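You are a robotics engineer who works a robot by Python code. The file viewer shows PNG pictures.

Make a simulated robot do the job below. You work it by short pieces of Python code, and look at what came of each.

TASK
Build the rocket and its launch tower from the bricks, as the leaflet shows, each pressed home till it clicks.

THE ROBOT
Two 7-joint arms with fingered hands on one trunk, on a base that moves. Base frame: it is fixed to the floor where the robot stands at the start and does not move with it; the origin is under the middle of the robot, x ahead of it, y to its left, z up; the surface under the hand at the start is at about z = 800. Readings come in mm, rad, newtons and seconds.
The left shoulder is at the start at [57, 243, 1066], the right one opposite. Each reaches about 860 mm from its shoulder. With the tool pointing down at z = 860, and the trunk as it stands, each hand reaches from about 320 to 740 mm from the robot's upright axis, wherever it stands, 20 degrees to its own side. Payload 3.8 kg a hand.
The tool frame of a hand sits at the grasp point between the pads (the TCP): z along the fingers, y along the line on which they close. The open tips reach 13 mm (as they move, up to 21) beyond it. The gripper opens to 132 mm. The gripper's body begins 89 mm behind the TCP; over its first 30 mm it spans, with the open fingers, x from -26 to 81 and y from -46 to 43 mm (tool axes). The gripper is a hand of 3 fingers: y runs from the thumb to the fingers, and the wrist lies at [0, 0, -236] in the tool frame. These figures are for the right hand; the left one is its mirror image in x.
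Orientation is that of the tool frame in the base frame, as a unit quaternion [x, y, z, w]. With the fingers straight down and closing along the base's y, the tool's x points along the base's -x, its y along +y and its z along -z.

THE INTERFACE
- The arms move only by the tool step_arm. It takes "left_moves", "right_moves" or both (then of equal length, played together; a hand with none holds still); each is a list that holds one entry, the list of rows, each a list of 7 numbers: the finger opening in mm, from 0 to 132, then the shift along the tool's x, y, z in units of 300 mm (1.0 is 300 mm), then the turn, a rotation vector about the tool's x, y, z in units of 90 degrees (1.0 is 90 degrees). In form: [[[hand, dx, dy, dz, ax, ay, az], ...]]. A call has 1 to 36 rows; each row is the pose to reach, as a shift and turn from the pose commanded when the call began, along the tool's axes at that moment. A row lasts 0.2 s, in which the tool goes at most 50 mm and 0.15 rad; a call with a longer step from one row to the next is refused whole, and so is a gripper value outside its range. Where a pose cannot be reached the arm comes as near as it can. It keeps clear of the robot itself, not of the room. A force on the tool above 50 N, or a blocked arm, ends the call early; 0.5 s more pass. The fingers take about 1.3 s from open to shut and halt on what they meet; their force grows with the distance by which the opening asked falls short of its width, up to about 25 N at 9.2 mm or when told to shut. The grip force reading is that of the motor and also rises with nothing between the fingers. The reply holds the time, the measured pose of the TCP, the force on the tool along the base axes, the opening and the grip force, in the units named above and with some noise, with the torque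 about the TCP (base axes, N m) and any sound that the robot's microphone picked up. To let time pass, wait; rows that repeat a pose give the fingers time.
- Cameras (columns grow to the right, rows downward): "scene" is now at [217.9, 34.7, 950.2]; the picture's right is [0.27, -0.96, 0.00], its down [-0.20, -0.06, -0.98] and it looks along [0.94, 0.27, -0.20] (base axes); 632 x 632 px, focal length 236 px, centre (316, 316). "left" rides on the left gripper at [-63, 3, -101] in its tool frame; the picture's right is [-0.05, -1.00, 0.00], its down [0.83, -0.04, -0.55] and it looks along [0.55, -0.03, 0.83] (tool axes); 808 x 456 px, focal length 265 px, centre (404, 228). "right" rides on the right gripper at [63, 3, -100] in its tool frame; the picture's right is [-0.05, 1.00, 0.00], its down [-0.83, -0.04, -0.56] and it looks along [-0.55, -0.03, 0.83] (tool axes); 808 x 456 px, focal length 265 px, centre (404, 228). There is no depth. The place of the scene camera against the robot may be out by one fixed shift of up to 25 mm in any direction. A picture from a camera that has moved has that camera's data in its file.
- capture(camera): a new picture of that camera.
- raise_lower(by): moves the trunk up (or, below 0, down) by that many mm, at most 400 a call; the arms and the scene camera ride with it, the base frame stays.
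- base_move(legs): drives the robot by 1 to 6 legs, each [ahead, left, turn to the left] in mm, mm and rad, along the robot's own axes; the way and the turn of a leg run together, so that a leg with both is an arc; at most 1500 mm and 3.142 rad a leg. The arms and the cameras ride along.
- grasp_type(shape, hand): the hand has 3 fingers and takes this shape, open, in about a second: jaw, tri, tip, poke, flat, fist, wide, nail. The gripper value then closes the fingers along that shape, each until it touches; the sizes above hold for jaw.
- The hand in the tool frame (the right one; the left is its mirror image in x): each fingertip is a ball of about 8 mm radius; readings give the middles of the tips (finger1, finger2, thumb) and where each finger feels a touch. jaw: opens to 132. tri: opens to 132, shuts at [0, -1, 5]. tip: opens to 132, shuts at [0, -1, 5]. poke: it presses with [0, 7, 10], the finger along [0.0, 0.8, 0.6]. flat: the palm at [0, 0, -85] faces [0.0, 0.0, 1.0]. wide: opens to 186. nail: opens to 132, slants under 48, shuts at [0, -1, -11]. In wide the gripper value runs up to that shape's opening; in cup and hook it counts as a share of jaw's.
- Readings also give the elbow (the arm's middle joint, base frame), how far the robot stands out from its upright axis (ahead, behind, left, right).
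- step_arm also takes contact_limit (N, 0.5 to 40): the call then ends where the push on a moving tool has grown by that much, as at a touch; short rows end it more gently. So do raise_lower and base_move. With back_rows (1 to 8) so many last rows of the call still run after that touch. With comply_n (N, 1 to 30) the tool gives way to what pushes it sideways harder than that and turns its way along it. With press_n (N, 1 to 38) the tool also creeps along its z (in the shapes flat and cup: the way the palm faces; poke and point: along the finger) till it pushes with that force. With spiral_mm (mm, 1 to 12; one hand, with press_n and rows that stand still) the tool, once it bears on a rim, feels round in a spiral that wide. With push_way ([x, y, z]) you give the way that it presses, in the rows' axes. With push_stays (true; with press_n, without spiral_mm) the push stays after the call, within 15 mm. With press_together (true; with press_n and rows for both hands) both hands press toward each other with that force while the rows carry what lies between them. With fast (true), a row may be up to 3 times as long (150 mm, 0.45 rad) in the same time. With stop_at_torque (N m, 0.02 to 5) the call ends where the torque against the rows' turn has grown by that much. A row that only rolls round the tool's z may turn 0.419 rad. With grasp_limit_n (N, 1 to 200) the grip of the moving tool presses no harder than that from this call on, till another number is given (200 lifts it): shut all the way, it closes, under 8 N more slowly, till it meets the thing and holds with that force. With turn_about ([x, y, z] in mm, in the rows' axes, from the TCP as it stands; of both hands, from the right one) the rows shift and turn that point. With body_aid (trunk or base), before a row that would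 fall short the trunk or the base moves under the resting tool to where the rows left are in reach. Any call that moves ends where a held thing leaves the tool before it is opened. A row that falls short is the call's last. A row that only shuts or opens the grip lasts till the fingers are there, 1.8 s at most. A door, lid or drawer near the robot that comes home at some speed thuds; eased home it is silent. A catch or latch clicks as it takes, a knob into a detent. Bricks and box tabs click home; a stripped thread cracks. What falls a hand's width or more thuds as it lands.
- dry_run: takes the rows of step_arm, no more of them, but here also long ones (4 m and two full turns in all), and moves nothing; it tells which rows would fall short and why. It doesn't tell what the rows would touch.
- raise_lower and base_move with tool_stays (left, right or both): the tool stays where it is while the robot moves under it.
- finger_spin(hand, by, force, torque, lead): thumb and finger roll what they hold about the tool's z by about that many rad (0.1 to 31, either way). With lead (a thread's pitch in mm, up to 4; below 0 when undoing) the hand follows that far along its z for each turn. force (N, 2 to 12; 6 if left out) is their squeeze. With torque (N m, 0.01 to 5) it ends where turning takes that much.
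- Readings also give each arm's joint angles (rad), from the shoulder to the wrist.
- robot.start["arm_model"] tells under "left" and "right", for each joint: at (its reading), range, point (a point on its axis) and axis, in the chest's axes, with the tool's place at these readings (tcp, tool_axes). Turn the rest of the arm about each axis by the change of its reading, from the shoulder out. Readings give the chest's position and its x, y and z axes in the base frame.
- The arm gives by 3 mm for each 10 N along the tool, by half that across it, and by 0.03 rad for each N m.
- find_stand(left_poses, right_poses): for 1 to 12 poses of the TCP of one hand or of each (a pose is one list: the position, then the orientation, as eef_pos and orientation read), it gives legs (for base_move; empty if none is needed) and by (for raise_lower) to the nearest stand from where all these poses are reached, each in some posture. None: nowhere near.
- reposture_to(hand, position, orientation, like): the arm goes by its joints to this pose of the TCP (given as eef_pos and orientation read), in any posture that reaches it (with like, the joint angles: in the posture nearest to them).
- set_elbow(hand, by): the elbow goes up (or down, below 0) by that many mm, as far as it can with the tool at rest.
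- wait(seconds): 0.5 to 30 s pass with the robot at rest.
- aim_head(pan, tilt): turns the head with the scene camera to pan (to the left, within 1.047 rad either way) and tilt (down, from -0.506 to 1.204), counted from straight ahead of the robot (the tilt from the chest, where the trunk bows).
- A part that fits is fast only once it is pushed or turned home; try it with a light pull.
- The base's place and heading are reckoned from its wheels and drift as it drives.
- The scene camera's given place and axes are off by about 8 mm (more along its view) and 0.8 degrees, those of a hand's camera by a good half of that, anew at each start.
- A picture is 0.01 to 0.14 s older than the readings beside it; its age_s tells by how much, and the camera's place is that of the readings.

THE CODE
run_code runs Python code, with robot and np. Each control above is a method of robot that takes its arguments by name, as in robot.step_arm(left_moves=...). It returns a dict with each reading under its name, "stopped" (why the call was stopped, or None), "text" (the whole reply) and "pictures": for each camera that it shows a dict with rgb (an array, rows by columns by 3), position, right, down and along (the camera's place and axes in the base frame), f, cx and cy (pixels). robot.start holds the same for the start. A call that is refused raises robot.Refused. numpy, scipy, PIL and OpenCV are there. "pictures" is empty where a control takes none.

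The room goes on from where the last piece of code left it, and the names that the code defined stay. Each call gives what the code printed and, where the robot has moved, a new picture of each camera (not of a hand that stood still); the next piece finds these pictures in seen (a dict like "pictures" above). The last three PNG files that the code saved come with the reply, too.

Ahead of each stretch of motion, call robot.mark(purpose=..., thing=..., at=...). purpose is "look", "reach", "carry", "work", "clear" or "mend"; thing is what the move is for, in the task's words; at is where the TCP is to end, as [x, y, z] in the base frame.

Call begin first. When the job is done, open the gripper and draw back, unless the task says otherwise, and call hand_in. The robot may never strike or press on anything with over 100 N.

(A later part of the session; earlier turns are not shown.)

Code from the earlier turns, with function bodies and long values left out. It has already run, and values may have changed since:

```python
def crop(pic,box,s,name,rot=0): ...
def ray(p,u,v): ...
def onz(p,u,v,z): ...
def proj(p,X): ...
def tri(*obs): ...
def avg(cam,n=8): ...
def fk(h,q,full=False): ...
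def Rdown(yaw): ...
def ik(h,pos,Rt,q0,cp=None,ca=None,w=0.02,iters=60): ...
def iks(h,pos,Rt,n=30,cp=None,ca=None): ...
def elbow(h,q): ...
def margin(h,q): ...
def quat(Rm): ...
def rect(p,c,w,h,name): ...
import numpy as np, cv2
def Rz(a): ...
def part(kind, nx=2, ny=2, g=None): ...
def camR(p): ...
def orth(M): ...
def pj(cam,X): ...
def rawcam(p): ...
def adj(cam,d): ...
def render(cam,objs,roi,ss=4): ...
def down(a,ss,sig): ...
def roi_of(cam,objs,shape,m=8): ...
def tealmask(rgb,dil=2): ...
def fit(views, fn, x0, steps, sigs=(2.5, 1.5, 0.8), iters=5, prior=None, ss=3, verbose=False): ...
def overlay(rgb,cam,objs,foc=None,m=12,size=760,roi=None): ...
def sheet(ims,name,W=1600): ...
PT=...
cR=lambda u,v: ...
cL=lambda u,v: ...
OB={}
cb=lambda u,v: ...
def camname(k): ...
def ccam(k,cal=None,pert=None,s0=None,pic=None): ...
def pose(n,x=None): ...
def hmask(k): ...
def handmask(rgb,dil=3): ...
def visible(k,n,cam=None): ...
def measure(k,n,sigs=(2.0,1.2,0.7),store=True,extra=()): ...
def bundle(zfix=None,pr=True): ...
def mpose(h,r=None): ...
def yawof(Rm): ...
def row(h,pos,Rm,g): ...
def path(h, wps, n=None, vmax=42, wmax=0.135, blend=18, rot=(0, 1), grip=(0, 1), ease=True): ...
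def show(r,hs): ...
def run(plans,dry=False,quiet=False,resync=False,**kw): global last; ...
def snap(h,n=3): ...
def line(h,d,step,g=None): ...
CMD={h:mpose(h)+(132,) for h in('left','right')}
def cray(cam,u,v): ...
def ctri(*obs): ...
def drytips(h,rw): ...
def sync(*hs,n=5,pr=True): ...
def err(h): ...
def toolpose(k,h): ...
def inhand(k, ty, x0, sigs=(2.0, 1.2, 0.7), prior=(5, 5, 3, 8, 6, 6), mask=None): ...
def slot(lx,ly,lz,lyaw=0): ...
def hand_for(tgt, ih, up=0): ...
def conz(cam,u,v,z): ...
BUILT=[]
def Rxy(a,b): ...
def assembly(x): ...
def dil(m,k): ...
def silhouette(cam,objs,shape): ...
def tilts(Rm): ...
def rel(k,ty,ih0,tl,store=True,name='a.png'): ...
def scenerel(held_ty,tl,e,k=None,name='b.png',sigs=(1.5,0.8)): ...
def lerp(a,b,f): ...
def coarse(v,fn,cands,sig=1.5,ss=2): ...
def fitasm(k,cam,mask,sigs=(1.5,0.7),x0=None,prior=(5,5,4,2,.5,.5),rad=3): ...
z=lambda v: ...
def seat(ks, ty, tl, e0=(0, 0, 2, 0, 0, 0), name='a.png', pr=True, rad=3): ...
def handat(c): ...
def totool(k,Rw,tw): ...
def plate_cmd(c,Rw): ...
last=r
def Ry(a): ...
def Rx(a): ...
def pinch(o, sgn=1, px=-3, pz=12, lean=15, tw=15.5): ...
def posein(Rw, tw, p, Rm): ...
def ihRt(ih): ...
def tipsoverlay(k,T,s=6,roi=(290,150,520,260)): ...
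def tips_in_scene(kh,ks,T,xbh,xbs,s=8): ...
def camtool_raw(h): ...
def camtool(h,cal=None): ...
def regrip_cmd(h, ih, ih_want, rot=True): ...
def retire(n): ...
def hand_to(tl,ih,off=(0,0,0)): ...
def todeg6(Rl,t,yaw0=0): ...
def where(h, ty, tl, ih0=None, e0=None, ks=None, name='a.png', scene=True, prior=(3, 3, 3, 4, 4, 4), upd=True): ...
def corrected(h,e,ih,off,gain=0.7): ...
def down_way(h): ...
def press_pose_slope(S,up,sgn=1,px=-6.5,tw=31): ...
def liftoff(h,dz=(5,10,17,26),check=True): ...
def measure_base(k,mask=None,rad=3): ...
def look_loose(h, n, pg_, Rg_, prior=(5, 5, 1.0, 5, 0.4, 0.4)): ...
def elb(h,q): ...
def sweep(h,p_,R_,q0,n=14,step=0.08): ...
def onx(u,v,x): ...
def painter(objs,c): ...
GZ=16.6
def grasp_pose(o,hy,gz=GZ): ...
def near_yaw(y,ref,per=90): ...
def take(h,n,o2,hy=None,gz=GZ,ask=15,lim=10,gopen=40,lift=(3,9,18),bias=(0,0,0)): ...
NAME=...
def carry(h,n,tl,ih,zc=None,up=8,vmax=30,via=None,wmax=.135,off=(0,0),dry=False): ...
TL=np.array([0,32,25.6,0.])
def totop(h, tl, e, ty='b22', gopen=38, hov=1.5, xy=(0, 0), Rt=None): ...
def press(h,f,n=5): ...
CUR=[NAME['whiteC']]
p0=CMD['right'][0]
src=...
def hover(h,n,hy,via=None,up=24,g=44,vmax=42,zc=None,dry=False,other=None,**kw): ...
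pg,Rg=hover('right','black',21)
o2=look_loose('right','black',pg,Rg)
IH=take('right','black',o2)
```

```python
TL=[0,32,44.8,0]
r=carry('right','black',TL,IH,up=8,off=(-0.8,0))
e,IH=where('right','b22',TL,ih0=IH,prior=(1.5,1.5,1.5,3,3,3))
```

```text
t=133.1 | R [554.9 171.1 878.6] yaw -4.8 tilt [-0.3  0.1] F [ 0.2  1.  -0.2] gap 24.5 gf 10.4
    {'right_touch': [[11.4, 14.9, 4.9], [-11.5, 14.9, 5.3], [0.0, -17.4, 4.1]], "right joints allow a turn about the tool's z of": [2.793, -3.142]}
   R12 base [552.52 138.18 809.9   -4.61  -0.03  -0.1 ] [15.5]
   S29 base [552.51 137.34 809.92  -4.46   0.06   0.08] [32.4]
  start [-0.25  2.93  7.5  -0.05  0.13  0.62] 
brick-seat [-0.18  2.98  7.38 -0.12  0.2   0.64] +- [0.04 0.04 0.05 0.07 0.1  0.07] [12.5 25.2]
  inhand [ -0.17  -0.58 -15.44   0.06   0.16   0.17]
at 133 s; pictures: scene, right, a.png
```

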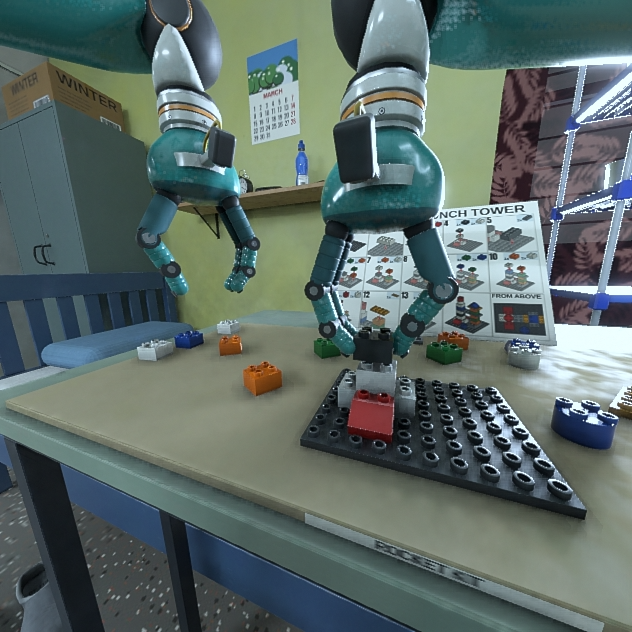

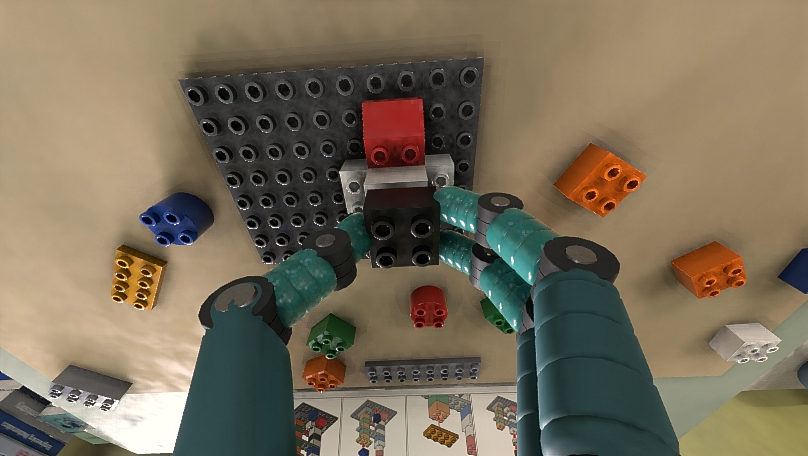

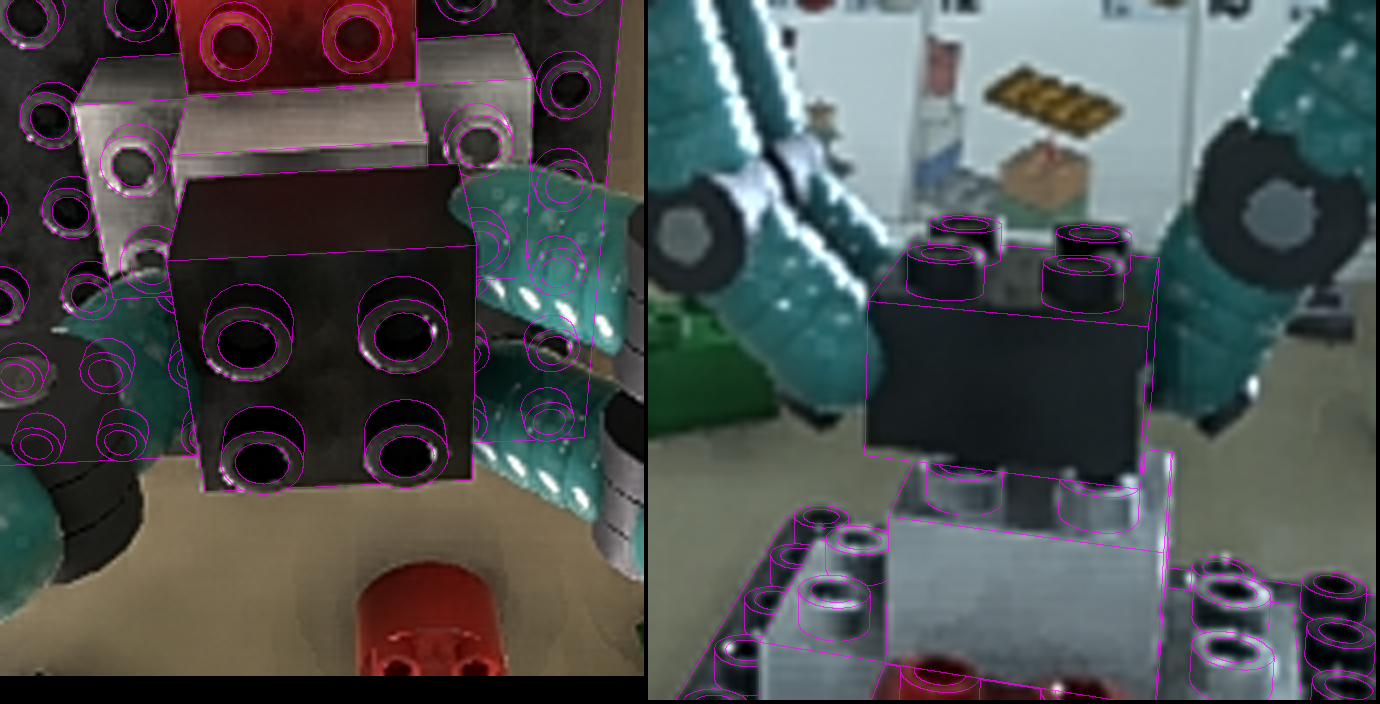

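```python
print(err('right'))
src='''
def lower(h,e,ih,z1=5.8,z2=2.3,gain=.7,off=(0,0)):
    w=corrected(h,e,ih,(off[0],off[1],min(z1,max(e[2],z2))),gain);w2=corrected(h,e,ih,(off[0],off[1],z2),gain)
    robot.mark(purpose='carry',thing=CUR[0],at=w2[0].tolist())
    return run({h:[w,lerp(w,w2,.4),w2]})
'''
open('blib12.py','w').write(src);exec(compile(src,'/workdir/runs/start0/blib12.py','exec'))
r=lower('right',e,IH)
e,IH=where('right','b22',TL,ih0=IH,prior=(1.5,1.5,1.5,3,3,3))
```

```text
(array([0.34, 1.19, 0.49]), array([ 0.01,  0.  , -0.  ]))
t=134.2 | R [556.2 166.9 873.3] yaw -4.8 tilt [ 0.2 -0.2] F [-0.5  0.   2. ] gap 24.6 gf 10.1
    {'right_touch': [[11.9, 15.1, 4.7], [-11.0, 14.6, 5.2], [0.5, -17.1, 3.5]], "right joints allow a turn about the tool's z of": [2.793, -3.142]}
   R13 base [551.61 136.84 810.32  -4.63  -0.08  -0.03] [15.4]
   S30 base [552.5  137.27 809.92  -4.51   0.01   0.09] [32.5]
  start [ 0.86 -1.77  3.38 -0.23  0.84 -0.15] 
brick-seat [ 0.57 -1.74  3.72 -0.31  0.81 -0.04] +- [0.04 0.04 0.04 0.07 0.1  0.07] [13.2 23.6]
  inhand [ -0.46  -0.6  -14.7   -0.14   0.99   0.18]
at 134 s; pictures: scene, right, a.png
```

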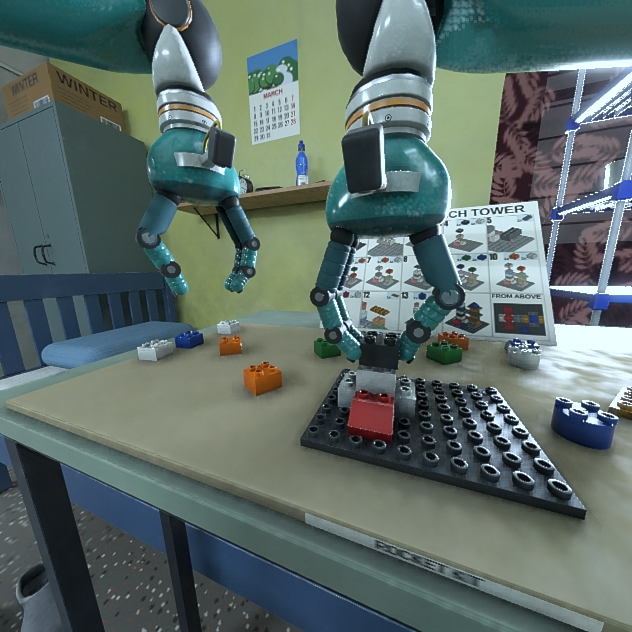

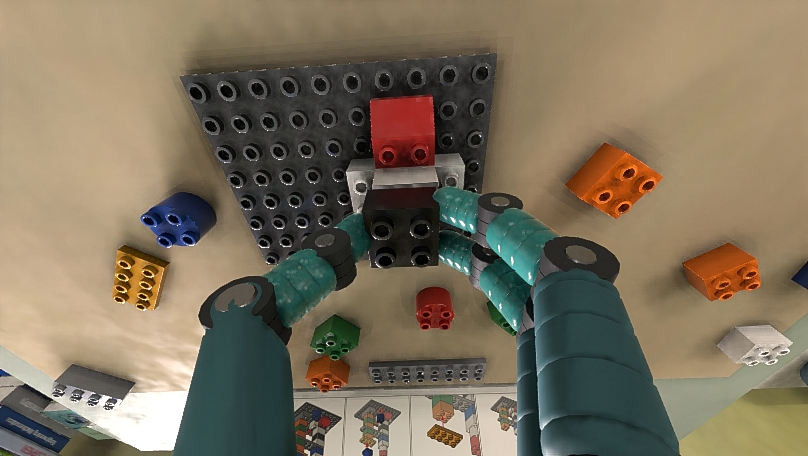

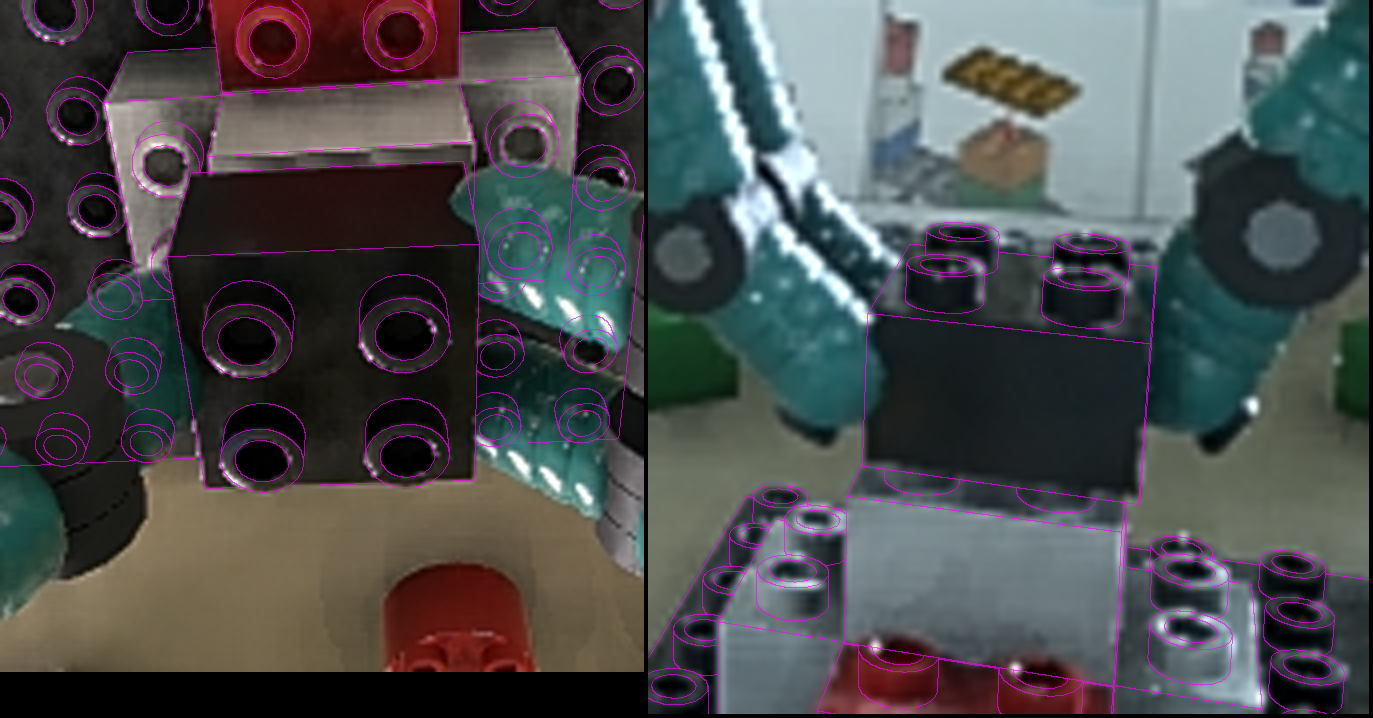

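```python
print(err('right'))
w=corrected('right',e,IH,(0,0,5.0));w2=corrected('right',e,IH,(0,0,3.2))
r=run({'right':[w,w2]})
e,IH=where('right','b22',TL,ih0=IH,prior=(1.5,1.5,1.5,3,3,3))
```

```text
(array([ 1.82, -0.07,  0.27]), array([ 0.,  0., -0.]))
t=134.9 | R [554.1 169.2 873.6] yaw -4.4 tilt [ 0.4 -0.7] F [-0.8 -0.5  3.5] gap 24.7 gf 9.6
    {'right_touch': [[12.7, 14.6, 4.4], [-10.6, 15.1, 4.4], [0.0, -17.5, 3.6]], "right joints allow a turn about the tool's z of": [2.793, -3.142]}
   R14 base [551.23 138.04 810.45  -4.47  -0.03  -0.06] [15.4]
   S31 base [551.99 137.27 809.9   -4.34   0.07   0.04] [31.]
  start [ 0.97  0.13  2.67  0.23 -0.24 -0.49] 
brick-seat [ 0.91  0.2   2.7   0.26 -0.13 -0.42] +- [0.04 0.04 0.04 0.07 0.11 0.07] [12.2 21.8]
  inhand [ -0.14  -0.53 -15.11   0.11   0.54  -0.03]
at 135 s; pictures: scene, a.png
```

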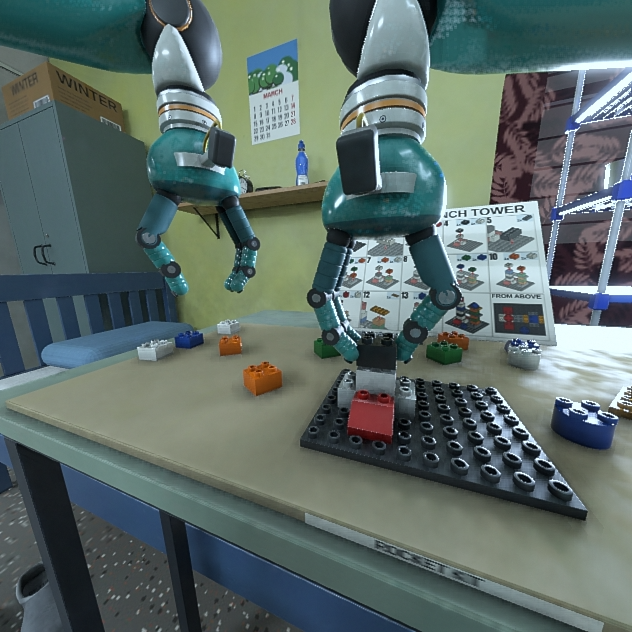

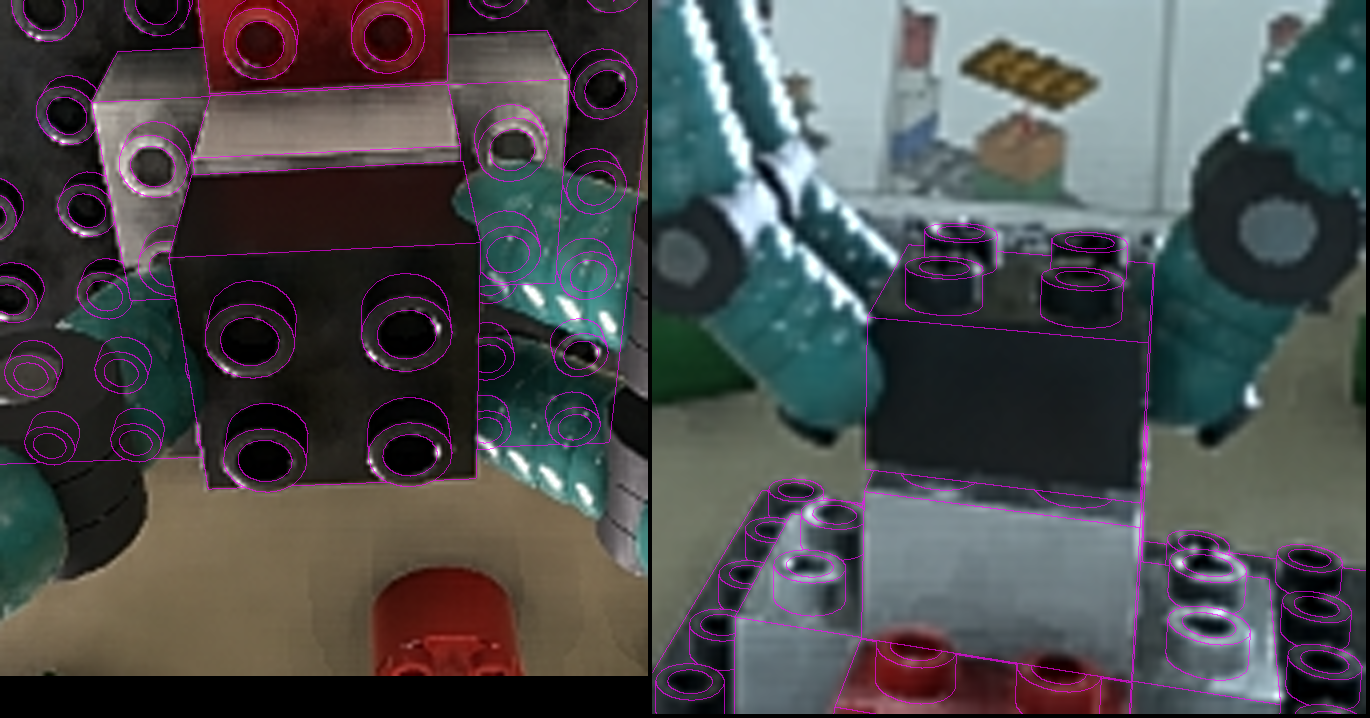

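```python
p0,R0,g=CMD['right']
robot.mark(purpose='work',thing=NAME['black'],at=(p0-[0,0,3]).tolist())
r=run({'right':[(p0,R0,15)]*5},press_n=17,push_way=down_way('right'),grasp_limit_n=13)
sync('right')
e,IH=where('right','b22',TL,ih0=IH,prior=(1.5,1.5,3,3,3,3))
```

```text
t=136.3 | R [553.6 168.9 868.2] yaw -4.2 tilt [ 0.4 -0.6] F [-0.8 -1.2 14.4] gap 25.0 gf 13.4
    {'left_mean force': [-0.13, 0.07, -0.09], 'right_mean force': [0.29, -1.24, 11.13], 'right_touch': [[11.8, 15.2, 5.1], [-11.6, 15.1, 4.8], [-0.3, -16.7, 4.9]], "right joints allow a turn about the tool's z of": [2.793, -3.142], 'heard': 'click'}
sync right shift [ 1.13  0.46 -7.04] [-6.2  4.5  0.9] | meas-cmd [-1.13 -0.46  7.04] [ 6.2 -4.5 -0.9]
   R15 base [551.98 136.04 809.77  -4.44  -0.05  -0.11] [15.]
   S32 base [551.85 137.34 809.96  -4.35   0.01   0.09] [32.6]
  start [ 1.02  0.09 -0.92  0.44  0.45 -0.25] 
brick-seat [ 0.52  0.21 -0.38  0.31  0.62  0.11] +- [0.03 0.03 0.03 0.05 0.08 0.07] [11.6 20.4]
  inhand [ -0.53  -0.72 -13.03   0.17   1.13   0.61]
at 136 s; pictures: scene, right, a.png
```

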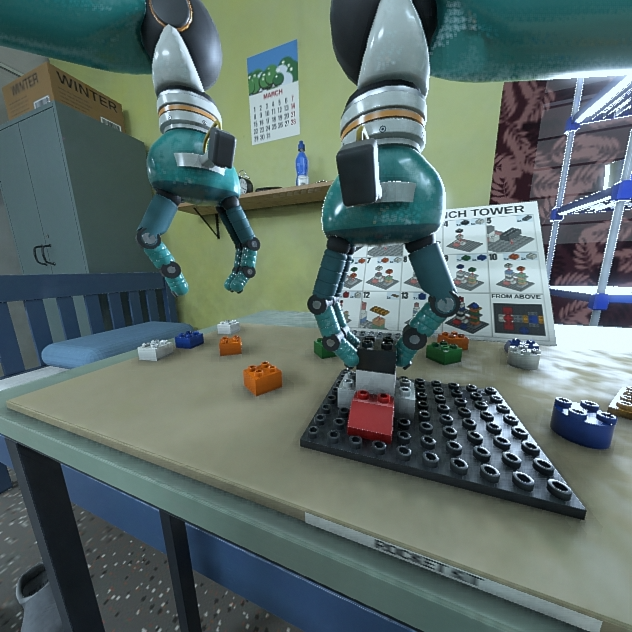

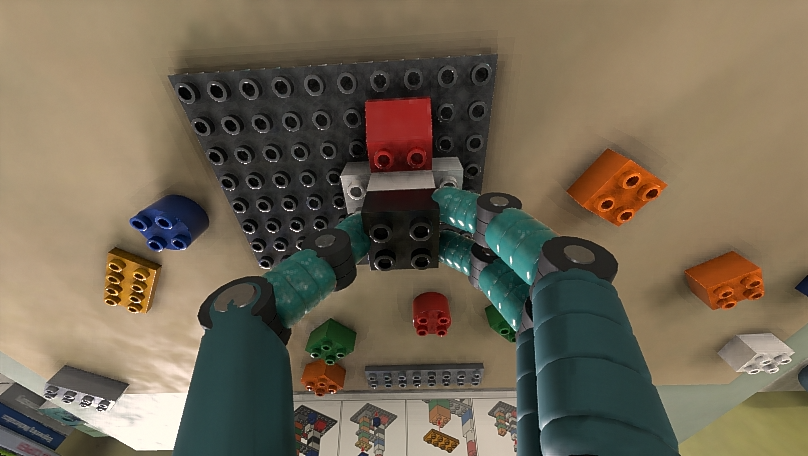

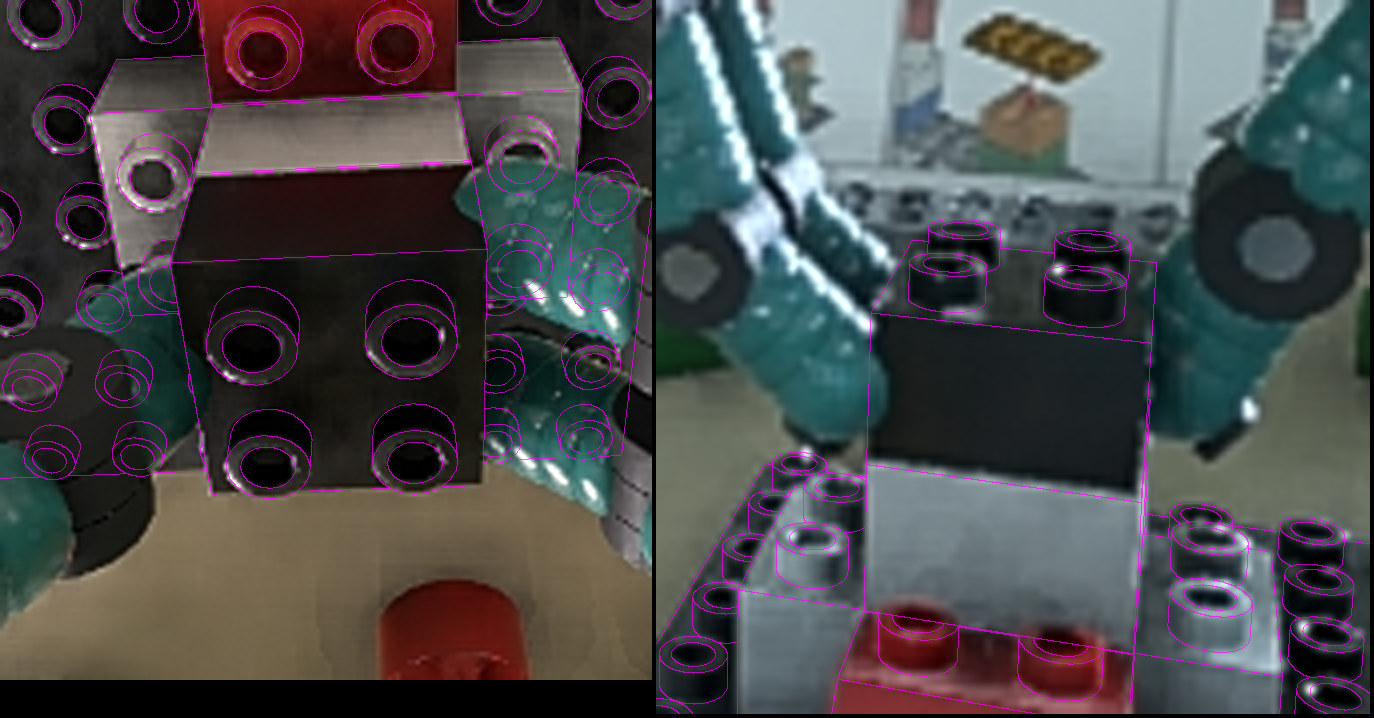

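```python
BUILT.append(('b22',list(TL),'black'))
src='''
def letgo(h,gopen=42,rise=(6,16,28),step=None):
    pm,Rm=mpose(h);p0,R0,g=CMD[h];ps=np.r_[p0[:2],max(p0[2],pm[2]-1.5)];gap=last[h+'_finger_gap']
    robot.mark(purpose='clear',thing=CUR[0],at=(ps+[0,0,rise[-1]]).tolist())
    rows=[(ps,R0,min(gopen,g+20)),(ps+[0,0,1.5],R0,gopen)]+[(ps+[0,0,z],R0,gopen) for z in rise]
    return run({h:rows})
def hover(h,n,hy,via=None,up=24,g=44,vmax=42,zc=None,dry=False,other=None,gz=GZ,grip=(.1,.6),rot=(.05,.85),**kw):
    o=OB[n]['x'];per=90 if OB[n]['ty'] in('b22','round') else 180
    if OB[n]['ty']!='slope': o[3]=near_yaw(o[3],hy,per)
    pg,Rg=grasp_pose(o,hy if OB[n]['ty']=='slope' else near_yaw(o[3],hy,90),gz);p1=pg+[0,0,up];p0=CMD[h][0];d=p1[:2]-p0[:2];u=d/np.linalg.norm(d)
    zc=zc or max(p0[2]+6,872)
    pts=via if via is not None else [np.r_[p0[:2]+u*15,zc],np.r_[p0[:2]+d*.5,zc],np.r_[p1[:2]-u*10,p1[2]+18]]
    pl=path(h,(list(pts)+[p1],Rg,g),vmax=vmax,blend=14,rot=rot,grip=grip,**kw)
    rr=robot.dry_run(**{h+'_moves':[[row(h,*w) for w in (pl+[(pg,Rg,g)])[-36:]]]})
    if 'every row' not in rr['text'] or dry: print(rr['text']);return None
    robot.mark(purpose='reach',thing=NAME[n],at=pg.tolist());CUR[0]=NAME[n]
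    r=run({h:pl} if other is None else dict(other,**{h:pl}))
    return pg,Rg
'''
open('blib13.py','w').write(src);exec(compile(src,'/workdir/runs/start0/blib13.py','exec'))
r=letgo('right')
xb=measure_base(snap('scene',2),rad=2)
# can the hand reach the seat with yaw -94.5?
S=slot(0,-48,6.4,0)
print(robot.dry_run(right_moves=[[row('right',S[:3]+[0,0,60],Rdown(-94.4),60),row('right',S[:3]+[0,0,16],Rdown(-94.4),60)]])['text'][:600])
```

```text
t=137.6 | R [554.2 168.8 894.4] yaw -4.2 tilt [ 0.4 -0.8] F [-0.9  0.  -0.8] gap 41.3 gf 0.0
    {"right joints allow a turn about the tool's z of": [2.793, -3.142]}
S33 base [551.92 137.45 809.93  -4.28   0.12   0.03] [30.]
every row is in reach
right fingertips at the last pose, as now bent (base frame): [[578.0, 99.0, 827.0], [576.0, 75.0, 827.0], [518.0, 92.0, 828.0]]
at 138 s; pictures: scene, right
```

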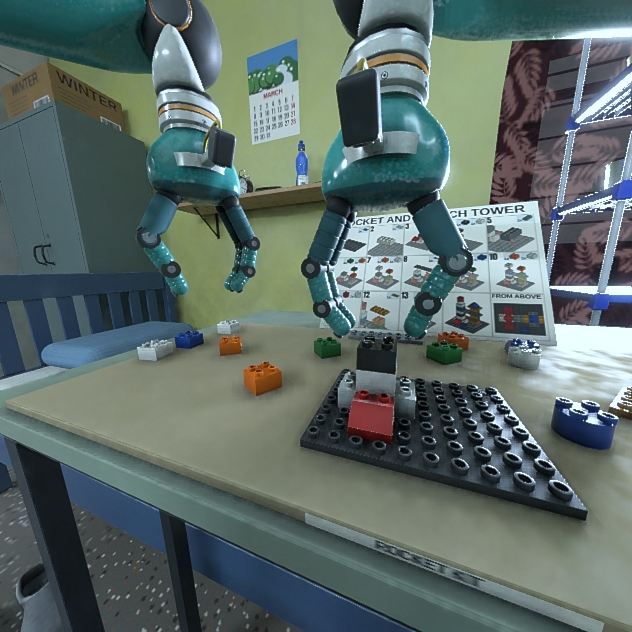

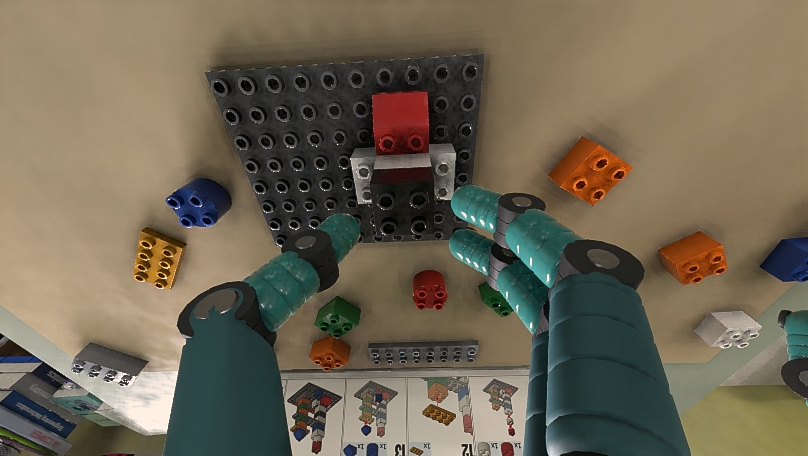

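```python
OB['base']['x'][[0,1,3]]=xb[[0,1,3]]
p0=CMD['right'][0];o=OB['grey']['x']
pg,Rg=hover('right','grey',-49,g=78,gz=19.5,via=[p0+[3,-6,12],p0+[40,-80,12],np.r_[o[:2]+[-8,12],874]],grip=(.2,.7),rot=(.15,.9))
print(last['right_fingertips'])
o2=look_loose('right','grey',pg,Rg);print(o2)
```

```text
t=140.5 | R [ 760.8 -223.5  854. ] yaw -49.8 tilt [-0.1  0.3] F [0.  0.  1.1] gap 76.9 gf 0.1
    {"right joints allow a turn about the tool's z of": [3.316, -2.618]}
[[12.3, 46.4, 5.6], [-11.9, 47.2, 5.1], [0.1, -47.9, 4.0]]
R16 grey offset in brick axes [-0.76  1.71 -0.01  0.03] [0.01 0.03 0.06 0.03] [19.6]
[ 758.11 -223.25  809.78   40.34]
at 140 s; pictures: scene, right, a.png
```

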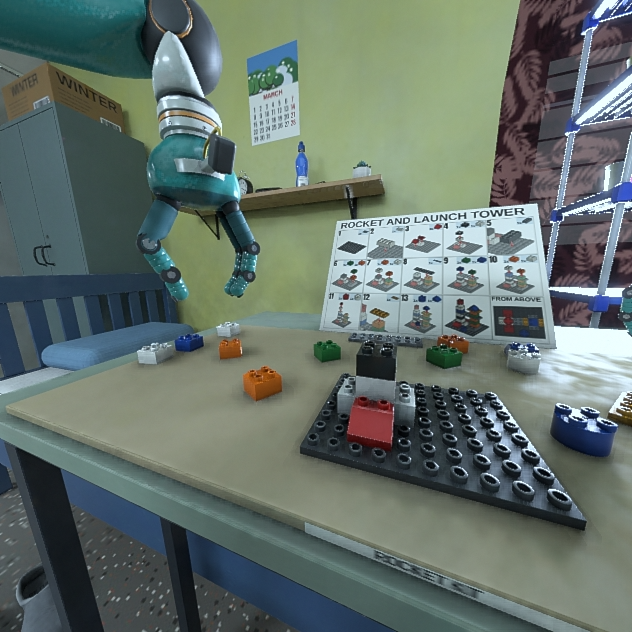

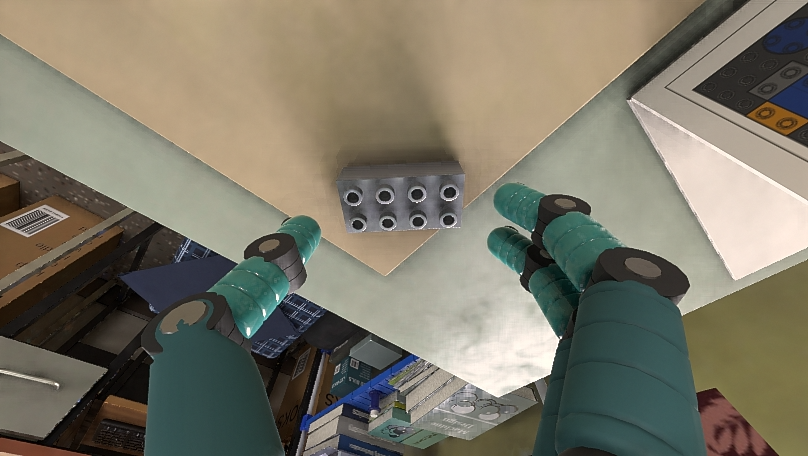

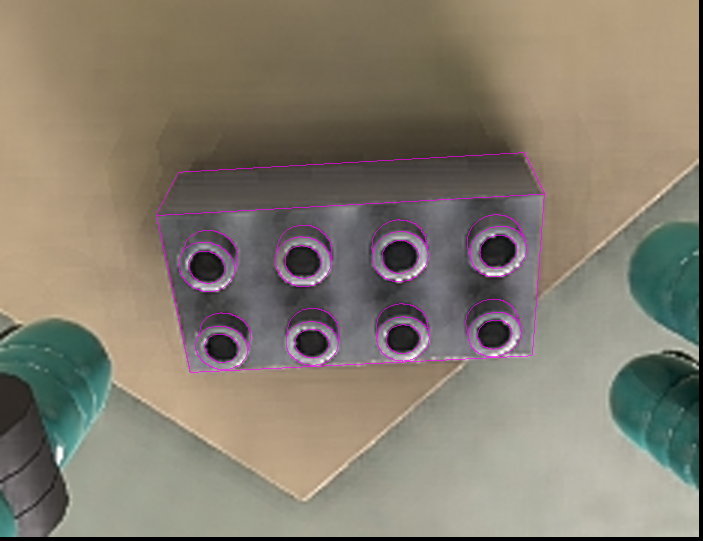

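```python
IH=take('right','grey',o2,hy=o2[3]-90,gz=17.6,ask=47,lim=10,gopen=72)
```

```text
t=142.4 | R [ 757.9 -224.1  827.5] yaw -49.5 tilt [0.1 0.2] F [ 0.3  0.2 -0.9] gap 59.0 gf 10.3
    {'left_mean force': [0.03, 0.08, -0.2], 'right_mean force': [-0.12, -0.86, -0.05], 'right_touch': [[12.0, 31.9, 5.6], [-11.9, 31.8, 4.6], [-0.4, -31.6, 4.0]], "right joints allow a turn about the tool's z of": [3.316, -2.618]}
t=143.4 | R [ 757.6 -222.9  845.6] yaw -49.5 tilt [0.  0.1] F [ 0.7 -0.3  0.3] gap 58.9 gf 10.1
    {'right_touch': [[11.6, 32.0, 5.0], [-10.9, 32.5, 5.4], [0.2, -31.6, 4.7]], "right joints allow a turn about the tool's z of": [3.316, -2.618]}
[[12.0, 38.2, 5.3], [-11.9, 37.5, 4.7], [-0.6, -37.9, 4.1]]
inhand [  0.09   0.25 -17.03  89.87  -0.37  -0.39] [0.05 0.03 0.04 0.05 0.08 0.09] [20.3]
at 143 s; pictures: scene, right, a.png
```

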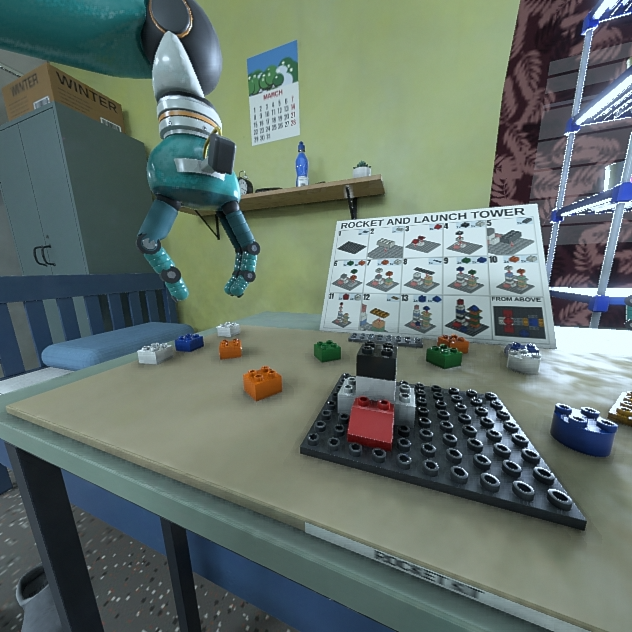

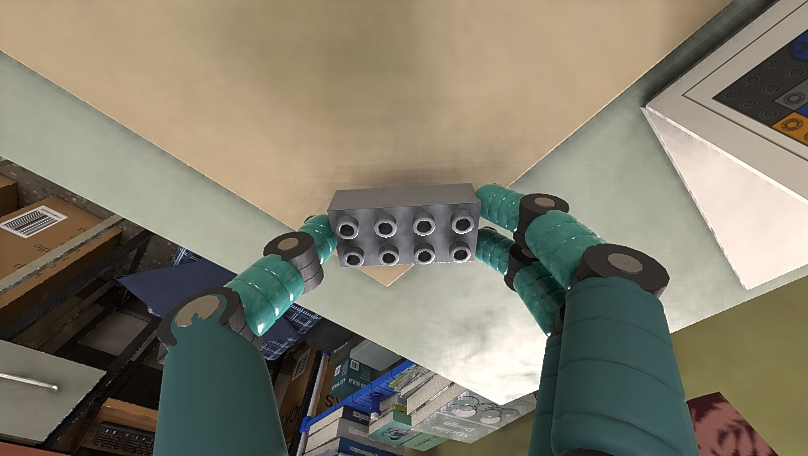

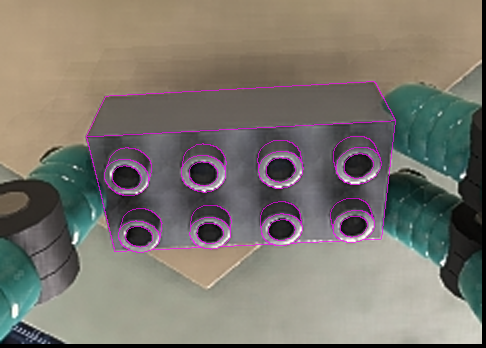

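```python
TL=[0,-48,6.4,0]
r=carry('right','grey',TL,IH,up=8.5,off=(-0.5,-1))
print(err('right'))
e,IH=where('right','b24',TL,ih0=IH,prior=(1.5,1.5,1.5,3,3,3))
```

```text
t=146.8 | R [546.   90.9 842.1] yaw -94.4 tilt [0.3 0.6] F [-0.7  0.3  0.3] gap 58.6 gf 10.0
    {'right_touch': [[12.0, 31.3, 4.5], [-11.0, 31.5, 4.8], [-0.2, -32.2, 4.4]], "right joints allow a turn about the tool's z of": [1.222, -4.712]}
(array([-1.41,  2.28,  0.38]), array([ 0.,  0., -0.]))
   R18 base [554.27 138.9  810.94  -4.53   0.25   0.13] [13.7]
   S34 base [551.9  137.43 809.94  -4.35   0.15   0.09] [21.7]
  start [-1.76 -0.36  9.33  0.02 -0.3  -0.09] 
brick-seat [-1.75 -0.24  9.31  0.01 -0.01 -0.06] +- [0.02 0.03 0.02 0.04 0.07 0.06] [16.3 30.2]
  inhand [  0.01   0.34 -17.05  89.9   -0.44  -0.49]
at 147 s; pictures: scene, right, a.png
```

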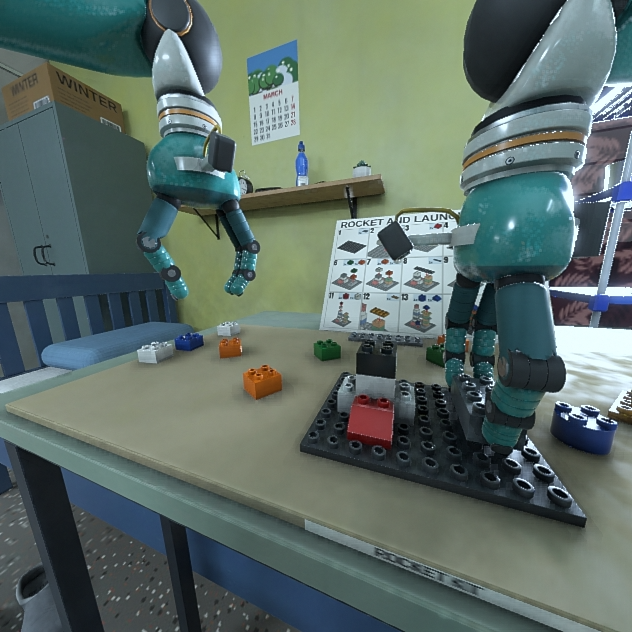

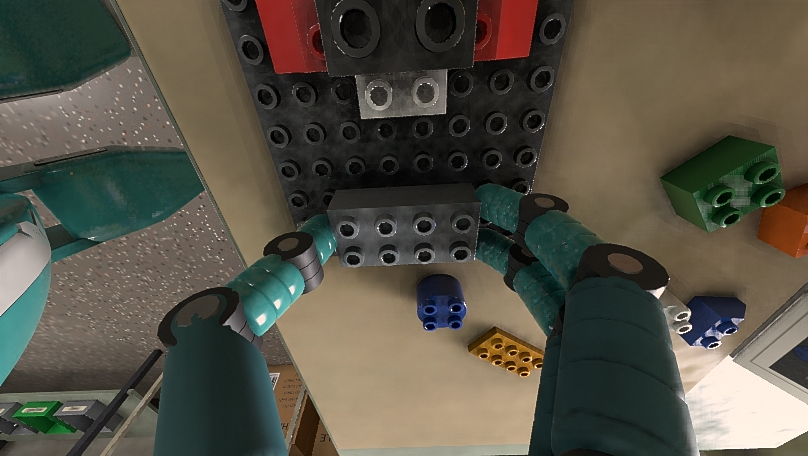

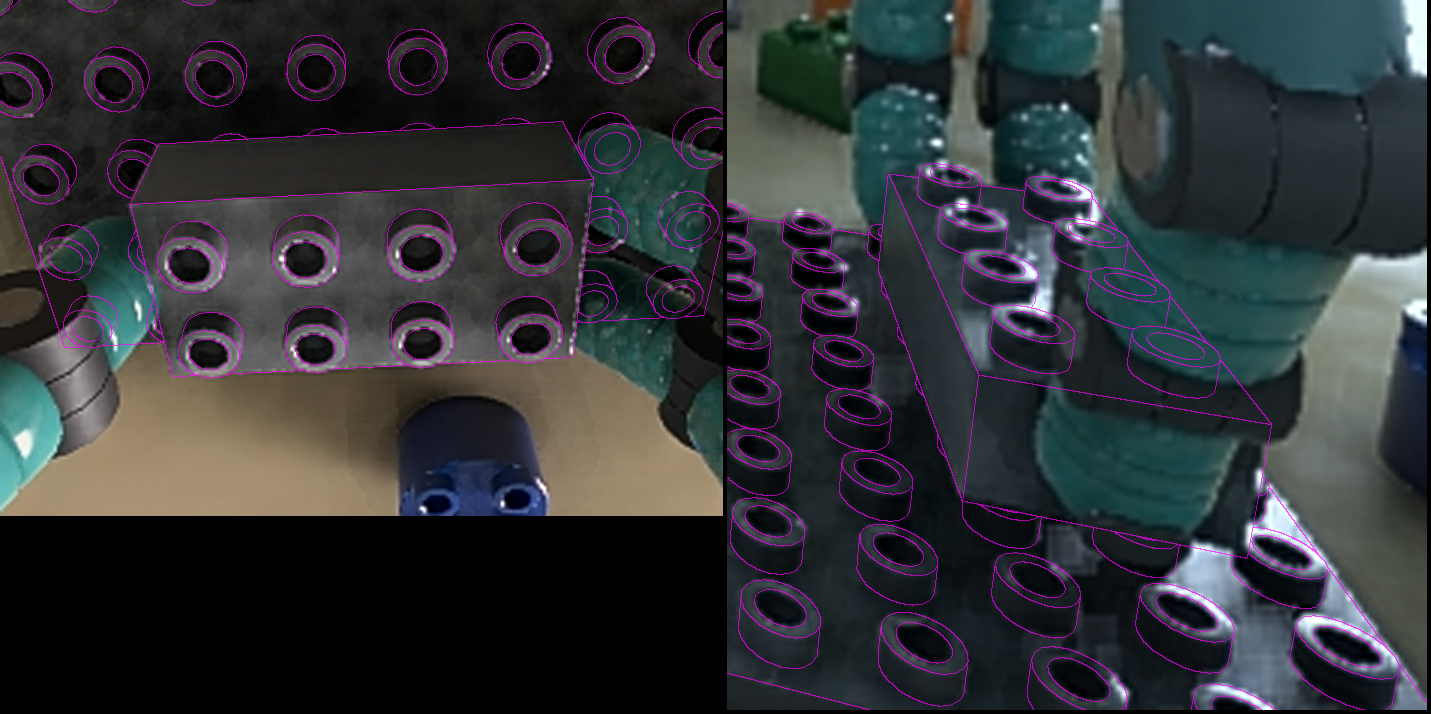

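```python
r=lower('right',e,IH,z1=6.3,z2=2.8,off=(-0.3,0.1))
e,IH=where('right','b24',TL,ih0=IH,prior=(1.5,1.5,1.5,3,3,3))
```

```text
t=147.6 | R [548.3  88.8 837.3] yaw -94.4 tilt [0.3 0.6] F [-0.5 -0.1  2.8] gap 58.6 gf 9.6
    {'right_touch': [[12.1, 32.0, 5.2], [-10.6, 32.4, 5.1], [0.2, -31.8, 4.7]], "right joints allow a turn about the tool's z of": [1.222, -4.712]}
   R19 base [552.85 137.98 811.16  -4.67   0.19   0.25] [13.9]
   S35 base [551.87 137.69 809.86  -4.53   0.12   0.04] [21.1]
  start [ 0.07 -0.49  3.4   0.03 -0.22 -0.02] 
brick-seat [ 0.04 -0.27  3.5  -0.04  0.11  0.1 ] +- [0.02 0.03 0.02 0.04 0.07 0.05] [14.9 27.8]
  inhand [ -0.13   0.23 -16.7   89.68  -0.64  -0.43]
at 148 s; pictures: scene, right, a.png
```

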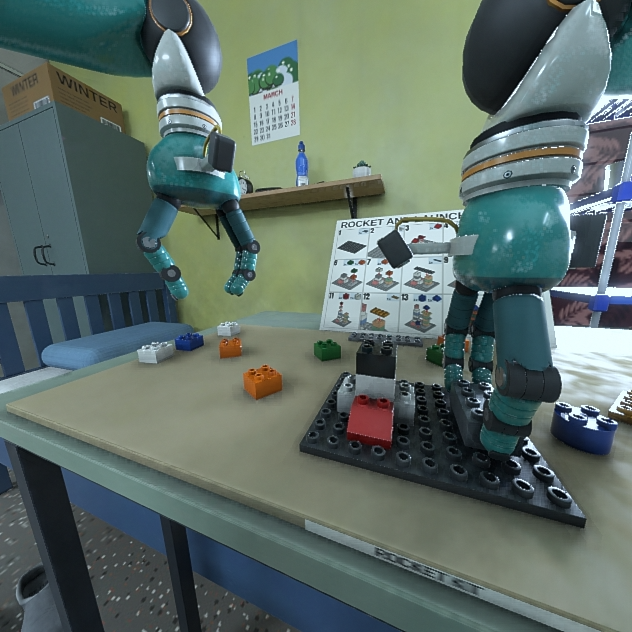

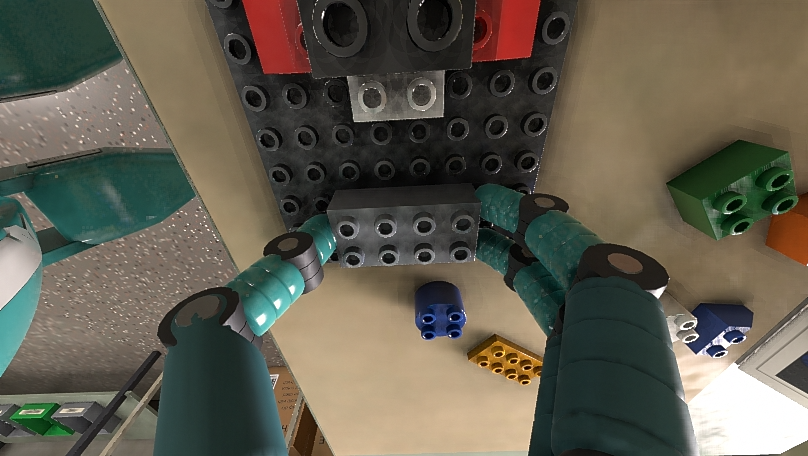

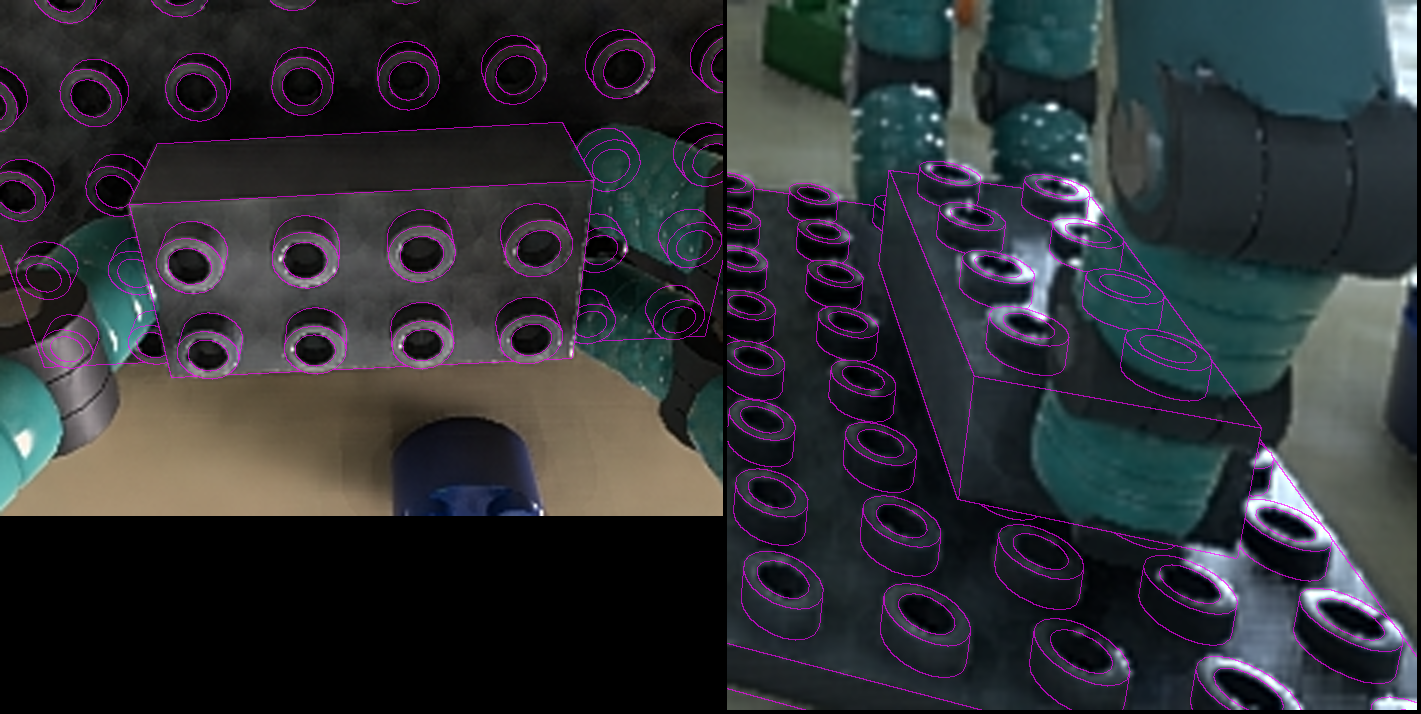

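```python
src='''
def totop(h,tl,e,ty='b22',gopen=38,hov=1.5,xy=(0,0),Rt=None,gp=4):
    # let go of a seated brick and bring the nearly shut tips over its studs
    sync(h,pr=False);pm,Rm=mpose(h);p0,R0,g=CMD[h];ps=np.r_[p0[:2],max(p0[2],pm[2]-0.8)]
    S=slot(*tl);B=Rz(OB['base']['x'][3]);c=S[:3]+B@np.r_[np.array(e[:2])*0.5+xy,0];zt=S[2]+e[2]+PT[ty]['h']+4.5+13
    R1=Rdown(near_yaw(S[3],yawof(R0))) if Rt is None else Rt
    q=np.r_[c[:2],zt];a=(ps,R0,gopen);b=(q+[0,0,5],R1,gopen);m=lerp(a,b,.5)
    robot.mark(purpose='work',thing=CUR[0],at=q.tolist())
    n=int(np.ceil((gopen-6-gp)/19.));gs=np.linspace(gopen-6,gp,n+1)[1:]
    rows=[(ps+[0,0,.5],R0,min(gopen,g+20)),(ps+[0,0,2.5],R0,gopen),m,(q+[0,0,4],R1,gopen-6)]+[(q+[0,0,5.5],R1,x) for x in gs]+[(q+[0,0,hov],R1,gp)]
    return run({h:rows},grasp_limit_n=200)
'''
open('blib14.py','w').write(src);exec(compile(src,'/workdir/runs/start0/blib14.py','exec'))
OB['base']['x'][[0,1,3]]=[551.9,137.6,-4.5]
r=totop('right',TL,e,'b24',gopen=72,xy=(0,-0.5))
e,_=where('right','b24',TL,e0=np.array([0,0,3.5,0,0,0.]),prior=(1.5,1.5,3,3,3,3),upd=False)
```

```text
t=151.3 | R [547.4  88.6 857.6] yaw -94.3 tilt [0. 0.] F [-0.1  0.6 -0.4] gap 3.8 gf 0.1
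    {"right joints allow a turn about the tool's z of": [1.222, -4.712]}
   R20 base [552.32 137.82 809.92  -4.81   0.2    0.25] [14.5]
   S36 base [551.54 137.61 809.82  -4.59   0.17   0.04] [21.3]
  start [0.  0.  3.5 0.  0.  0. ] 
brick-seat [ 0.01 -0.29  3.86 -0.09 -0.76 -0.55] +- [0.06 0.06 0.06 0.11 0.14 0.15] [13.1 36.1]
  inhand [ -0.     0.17 -37.96  89.53   0.32  -0.6 ]
at 151 s; pictures: scene, right, a.png
```

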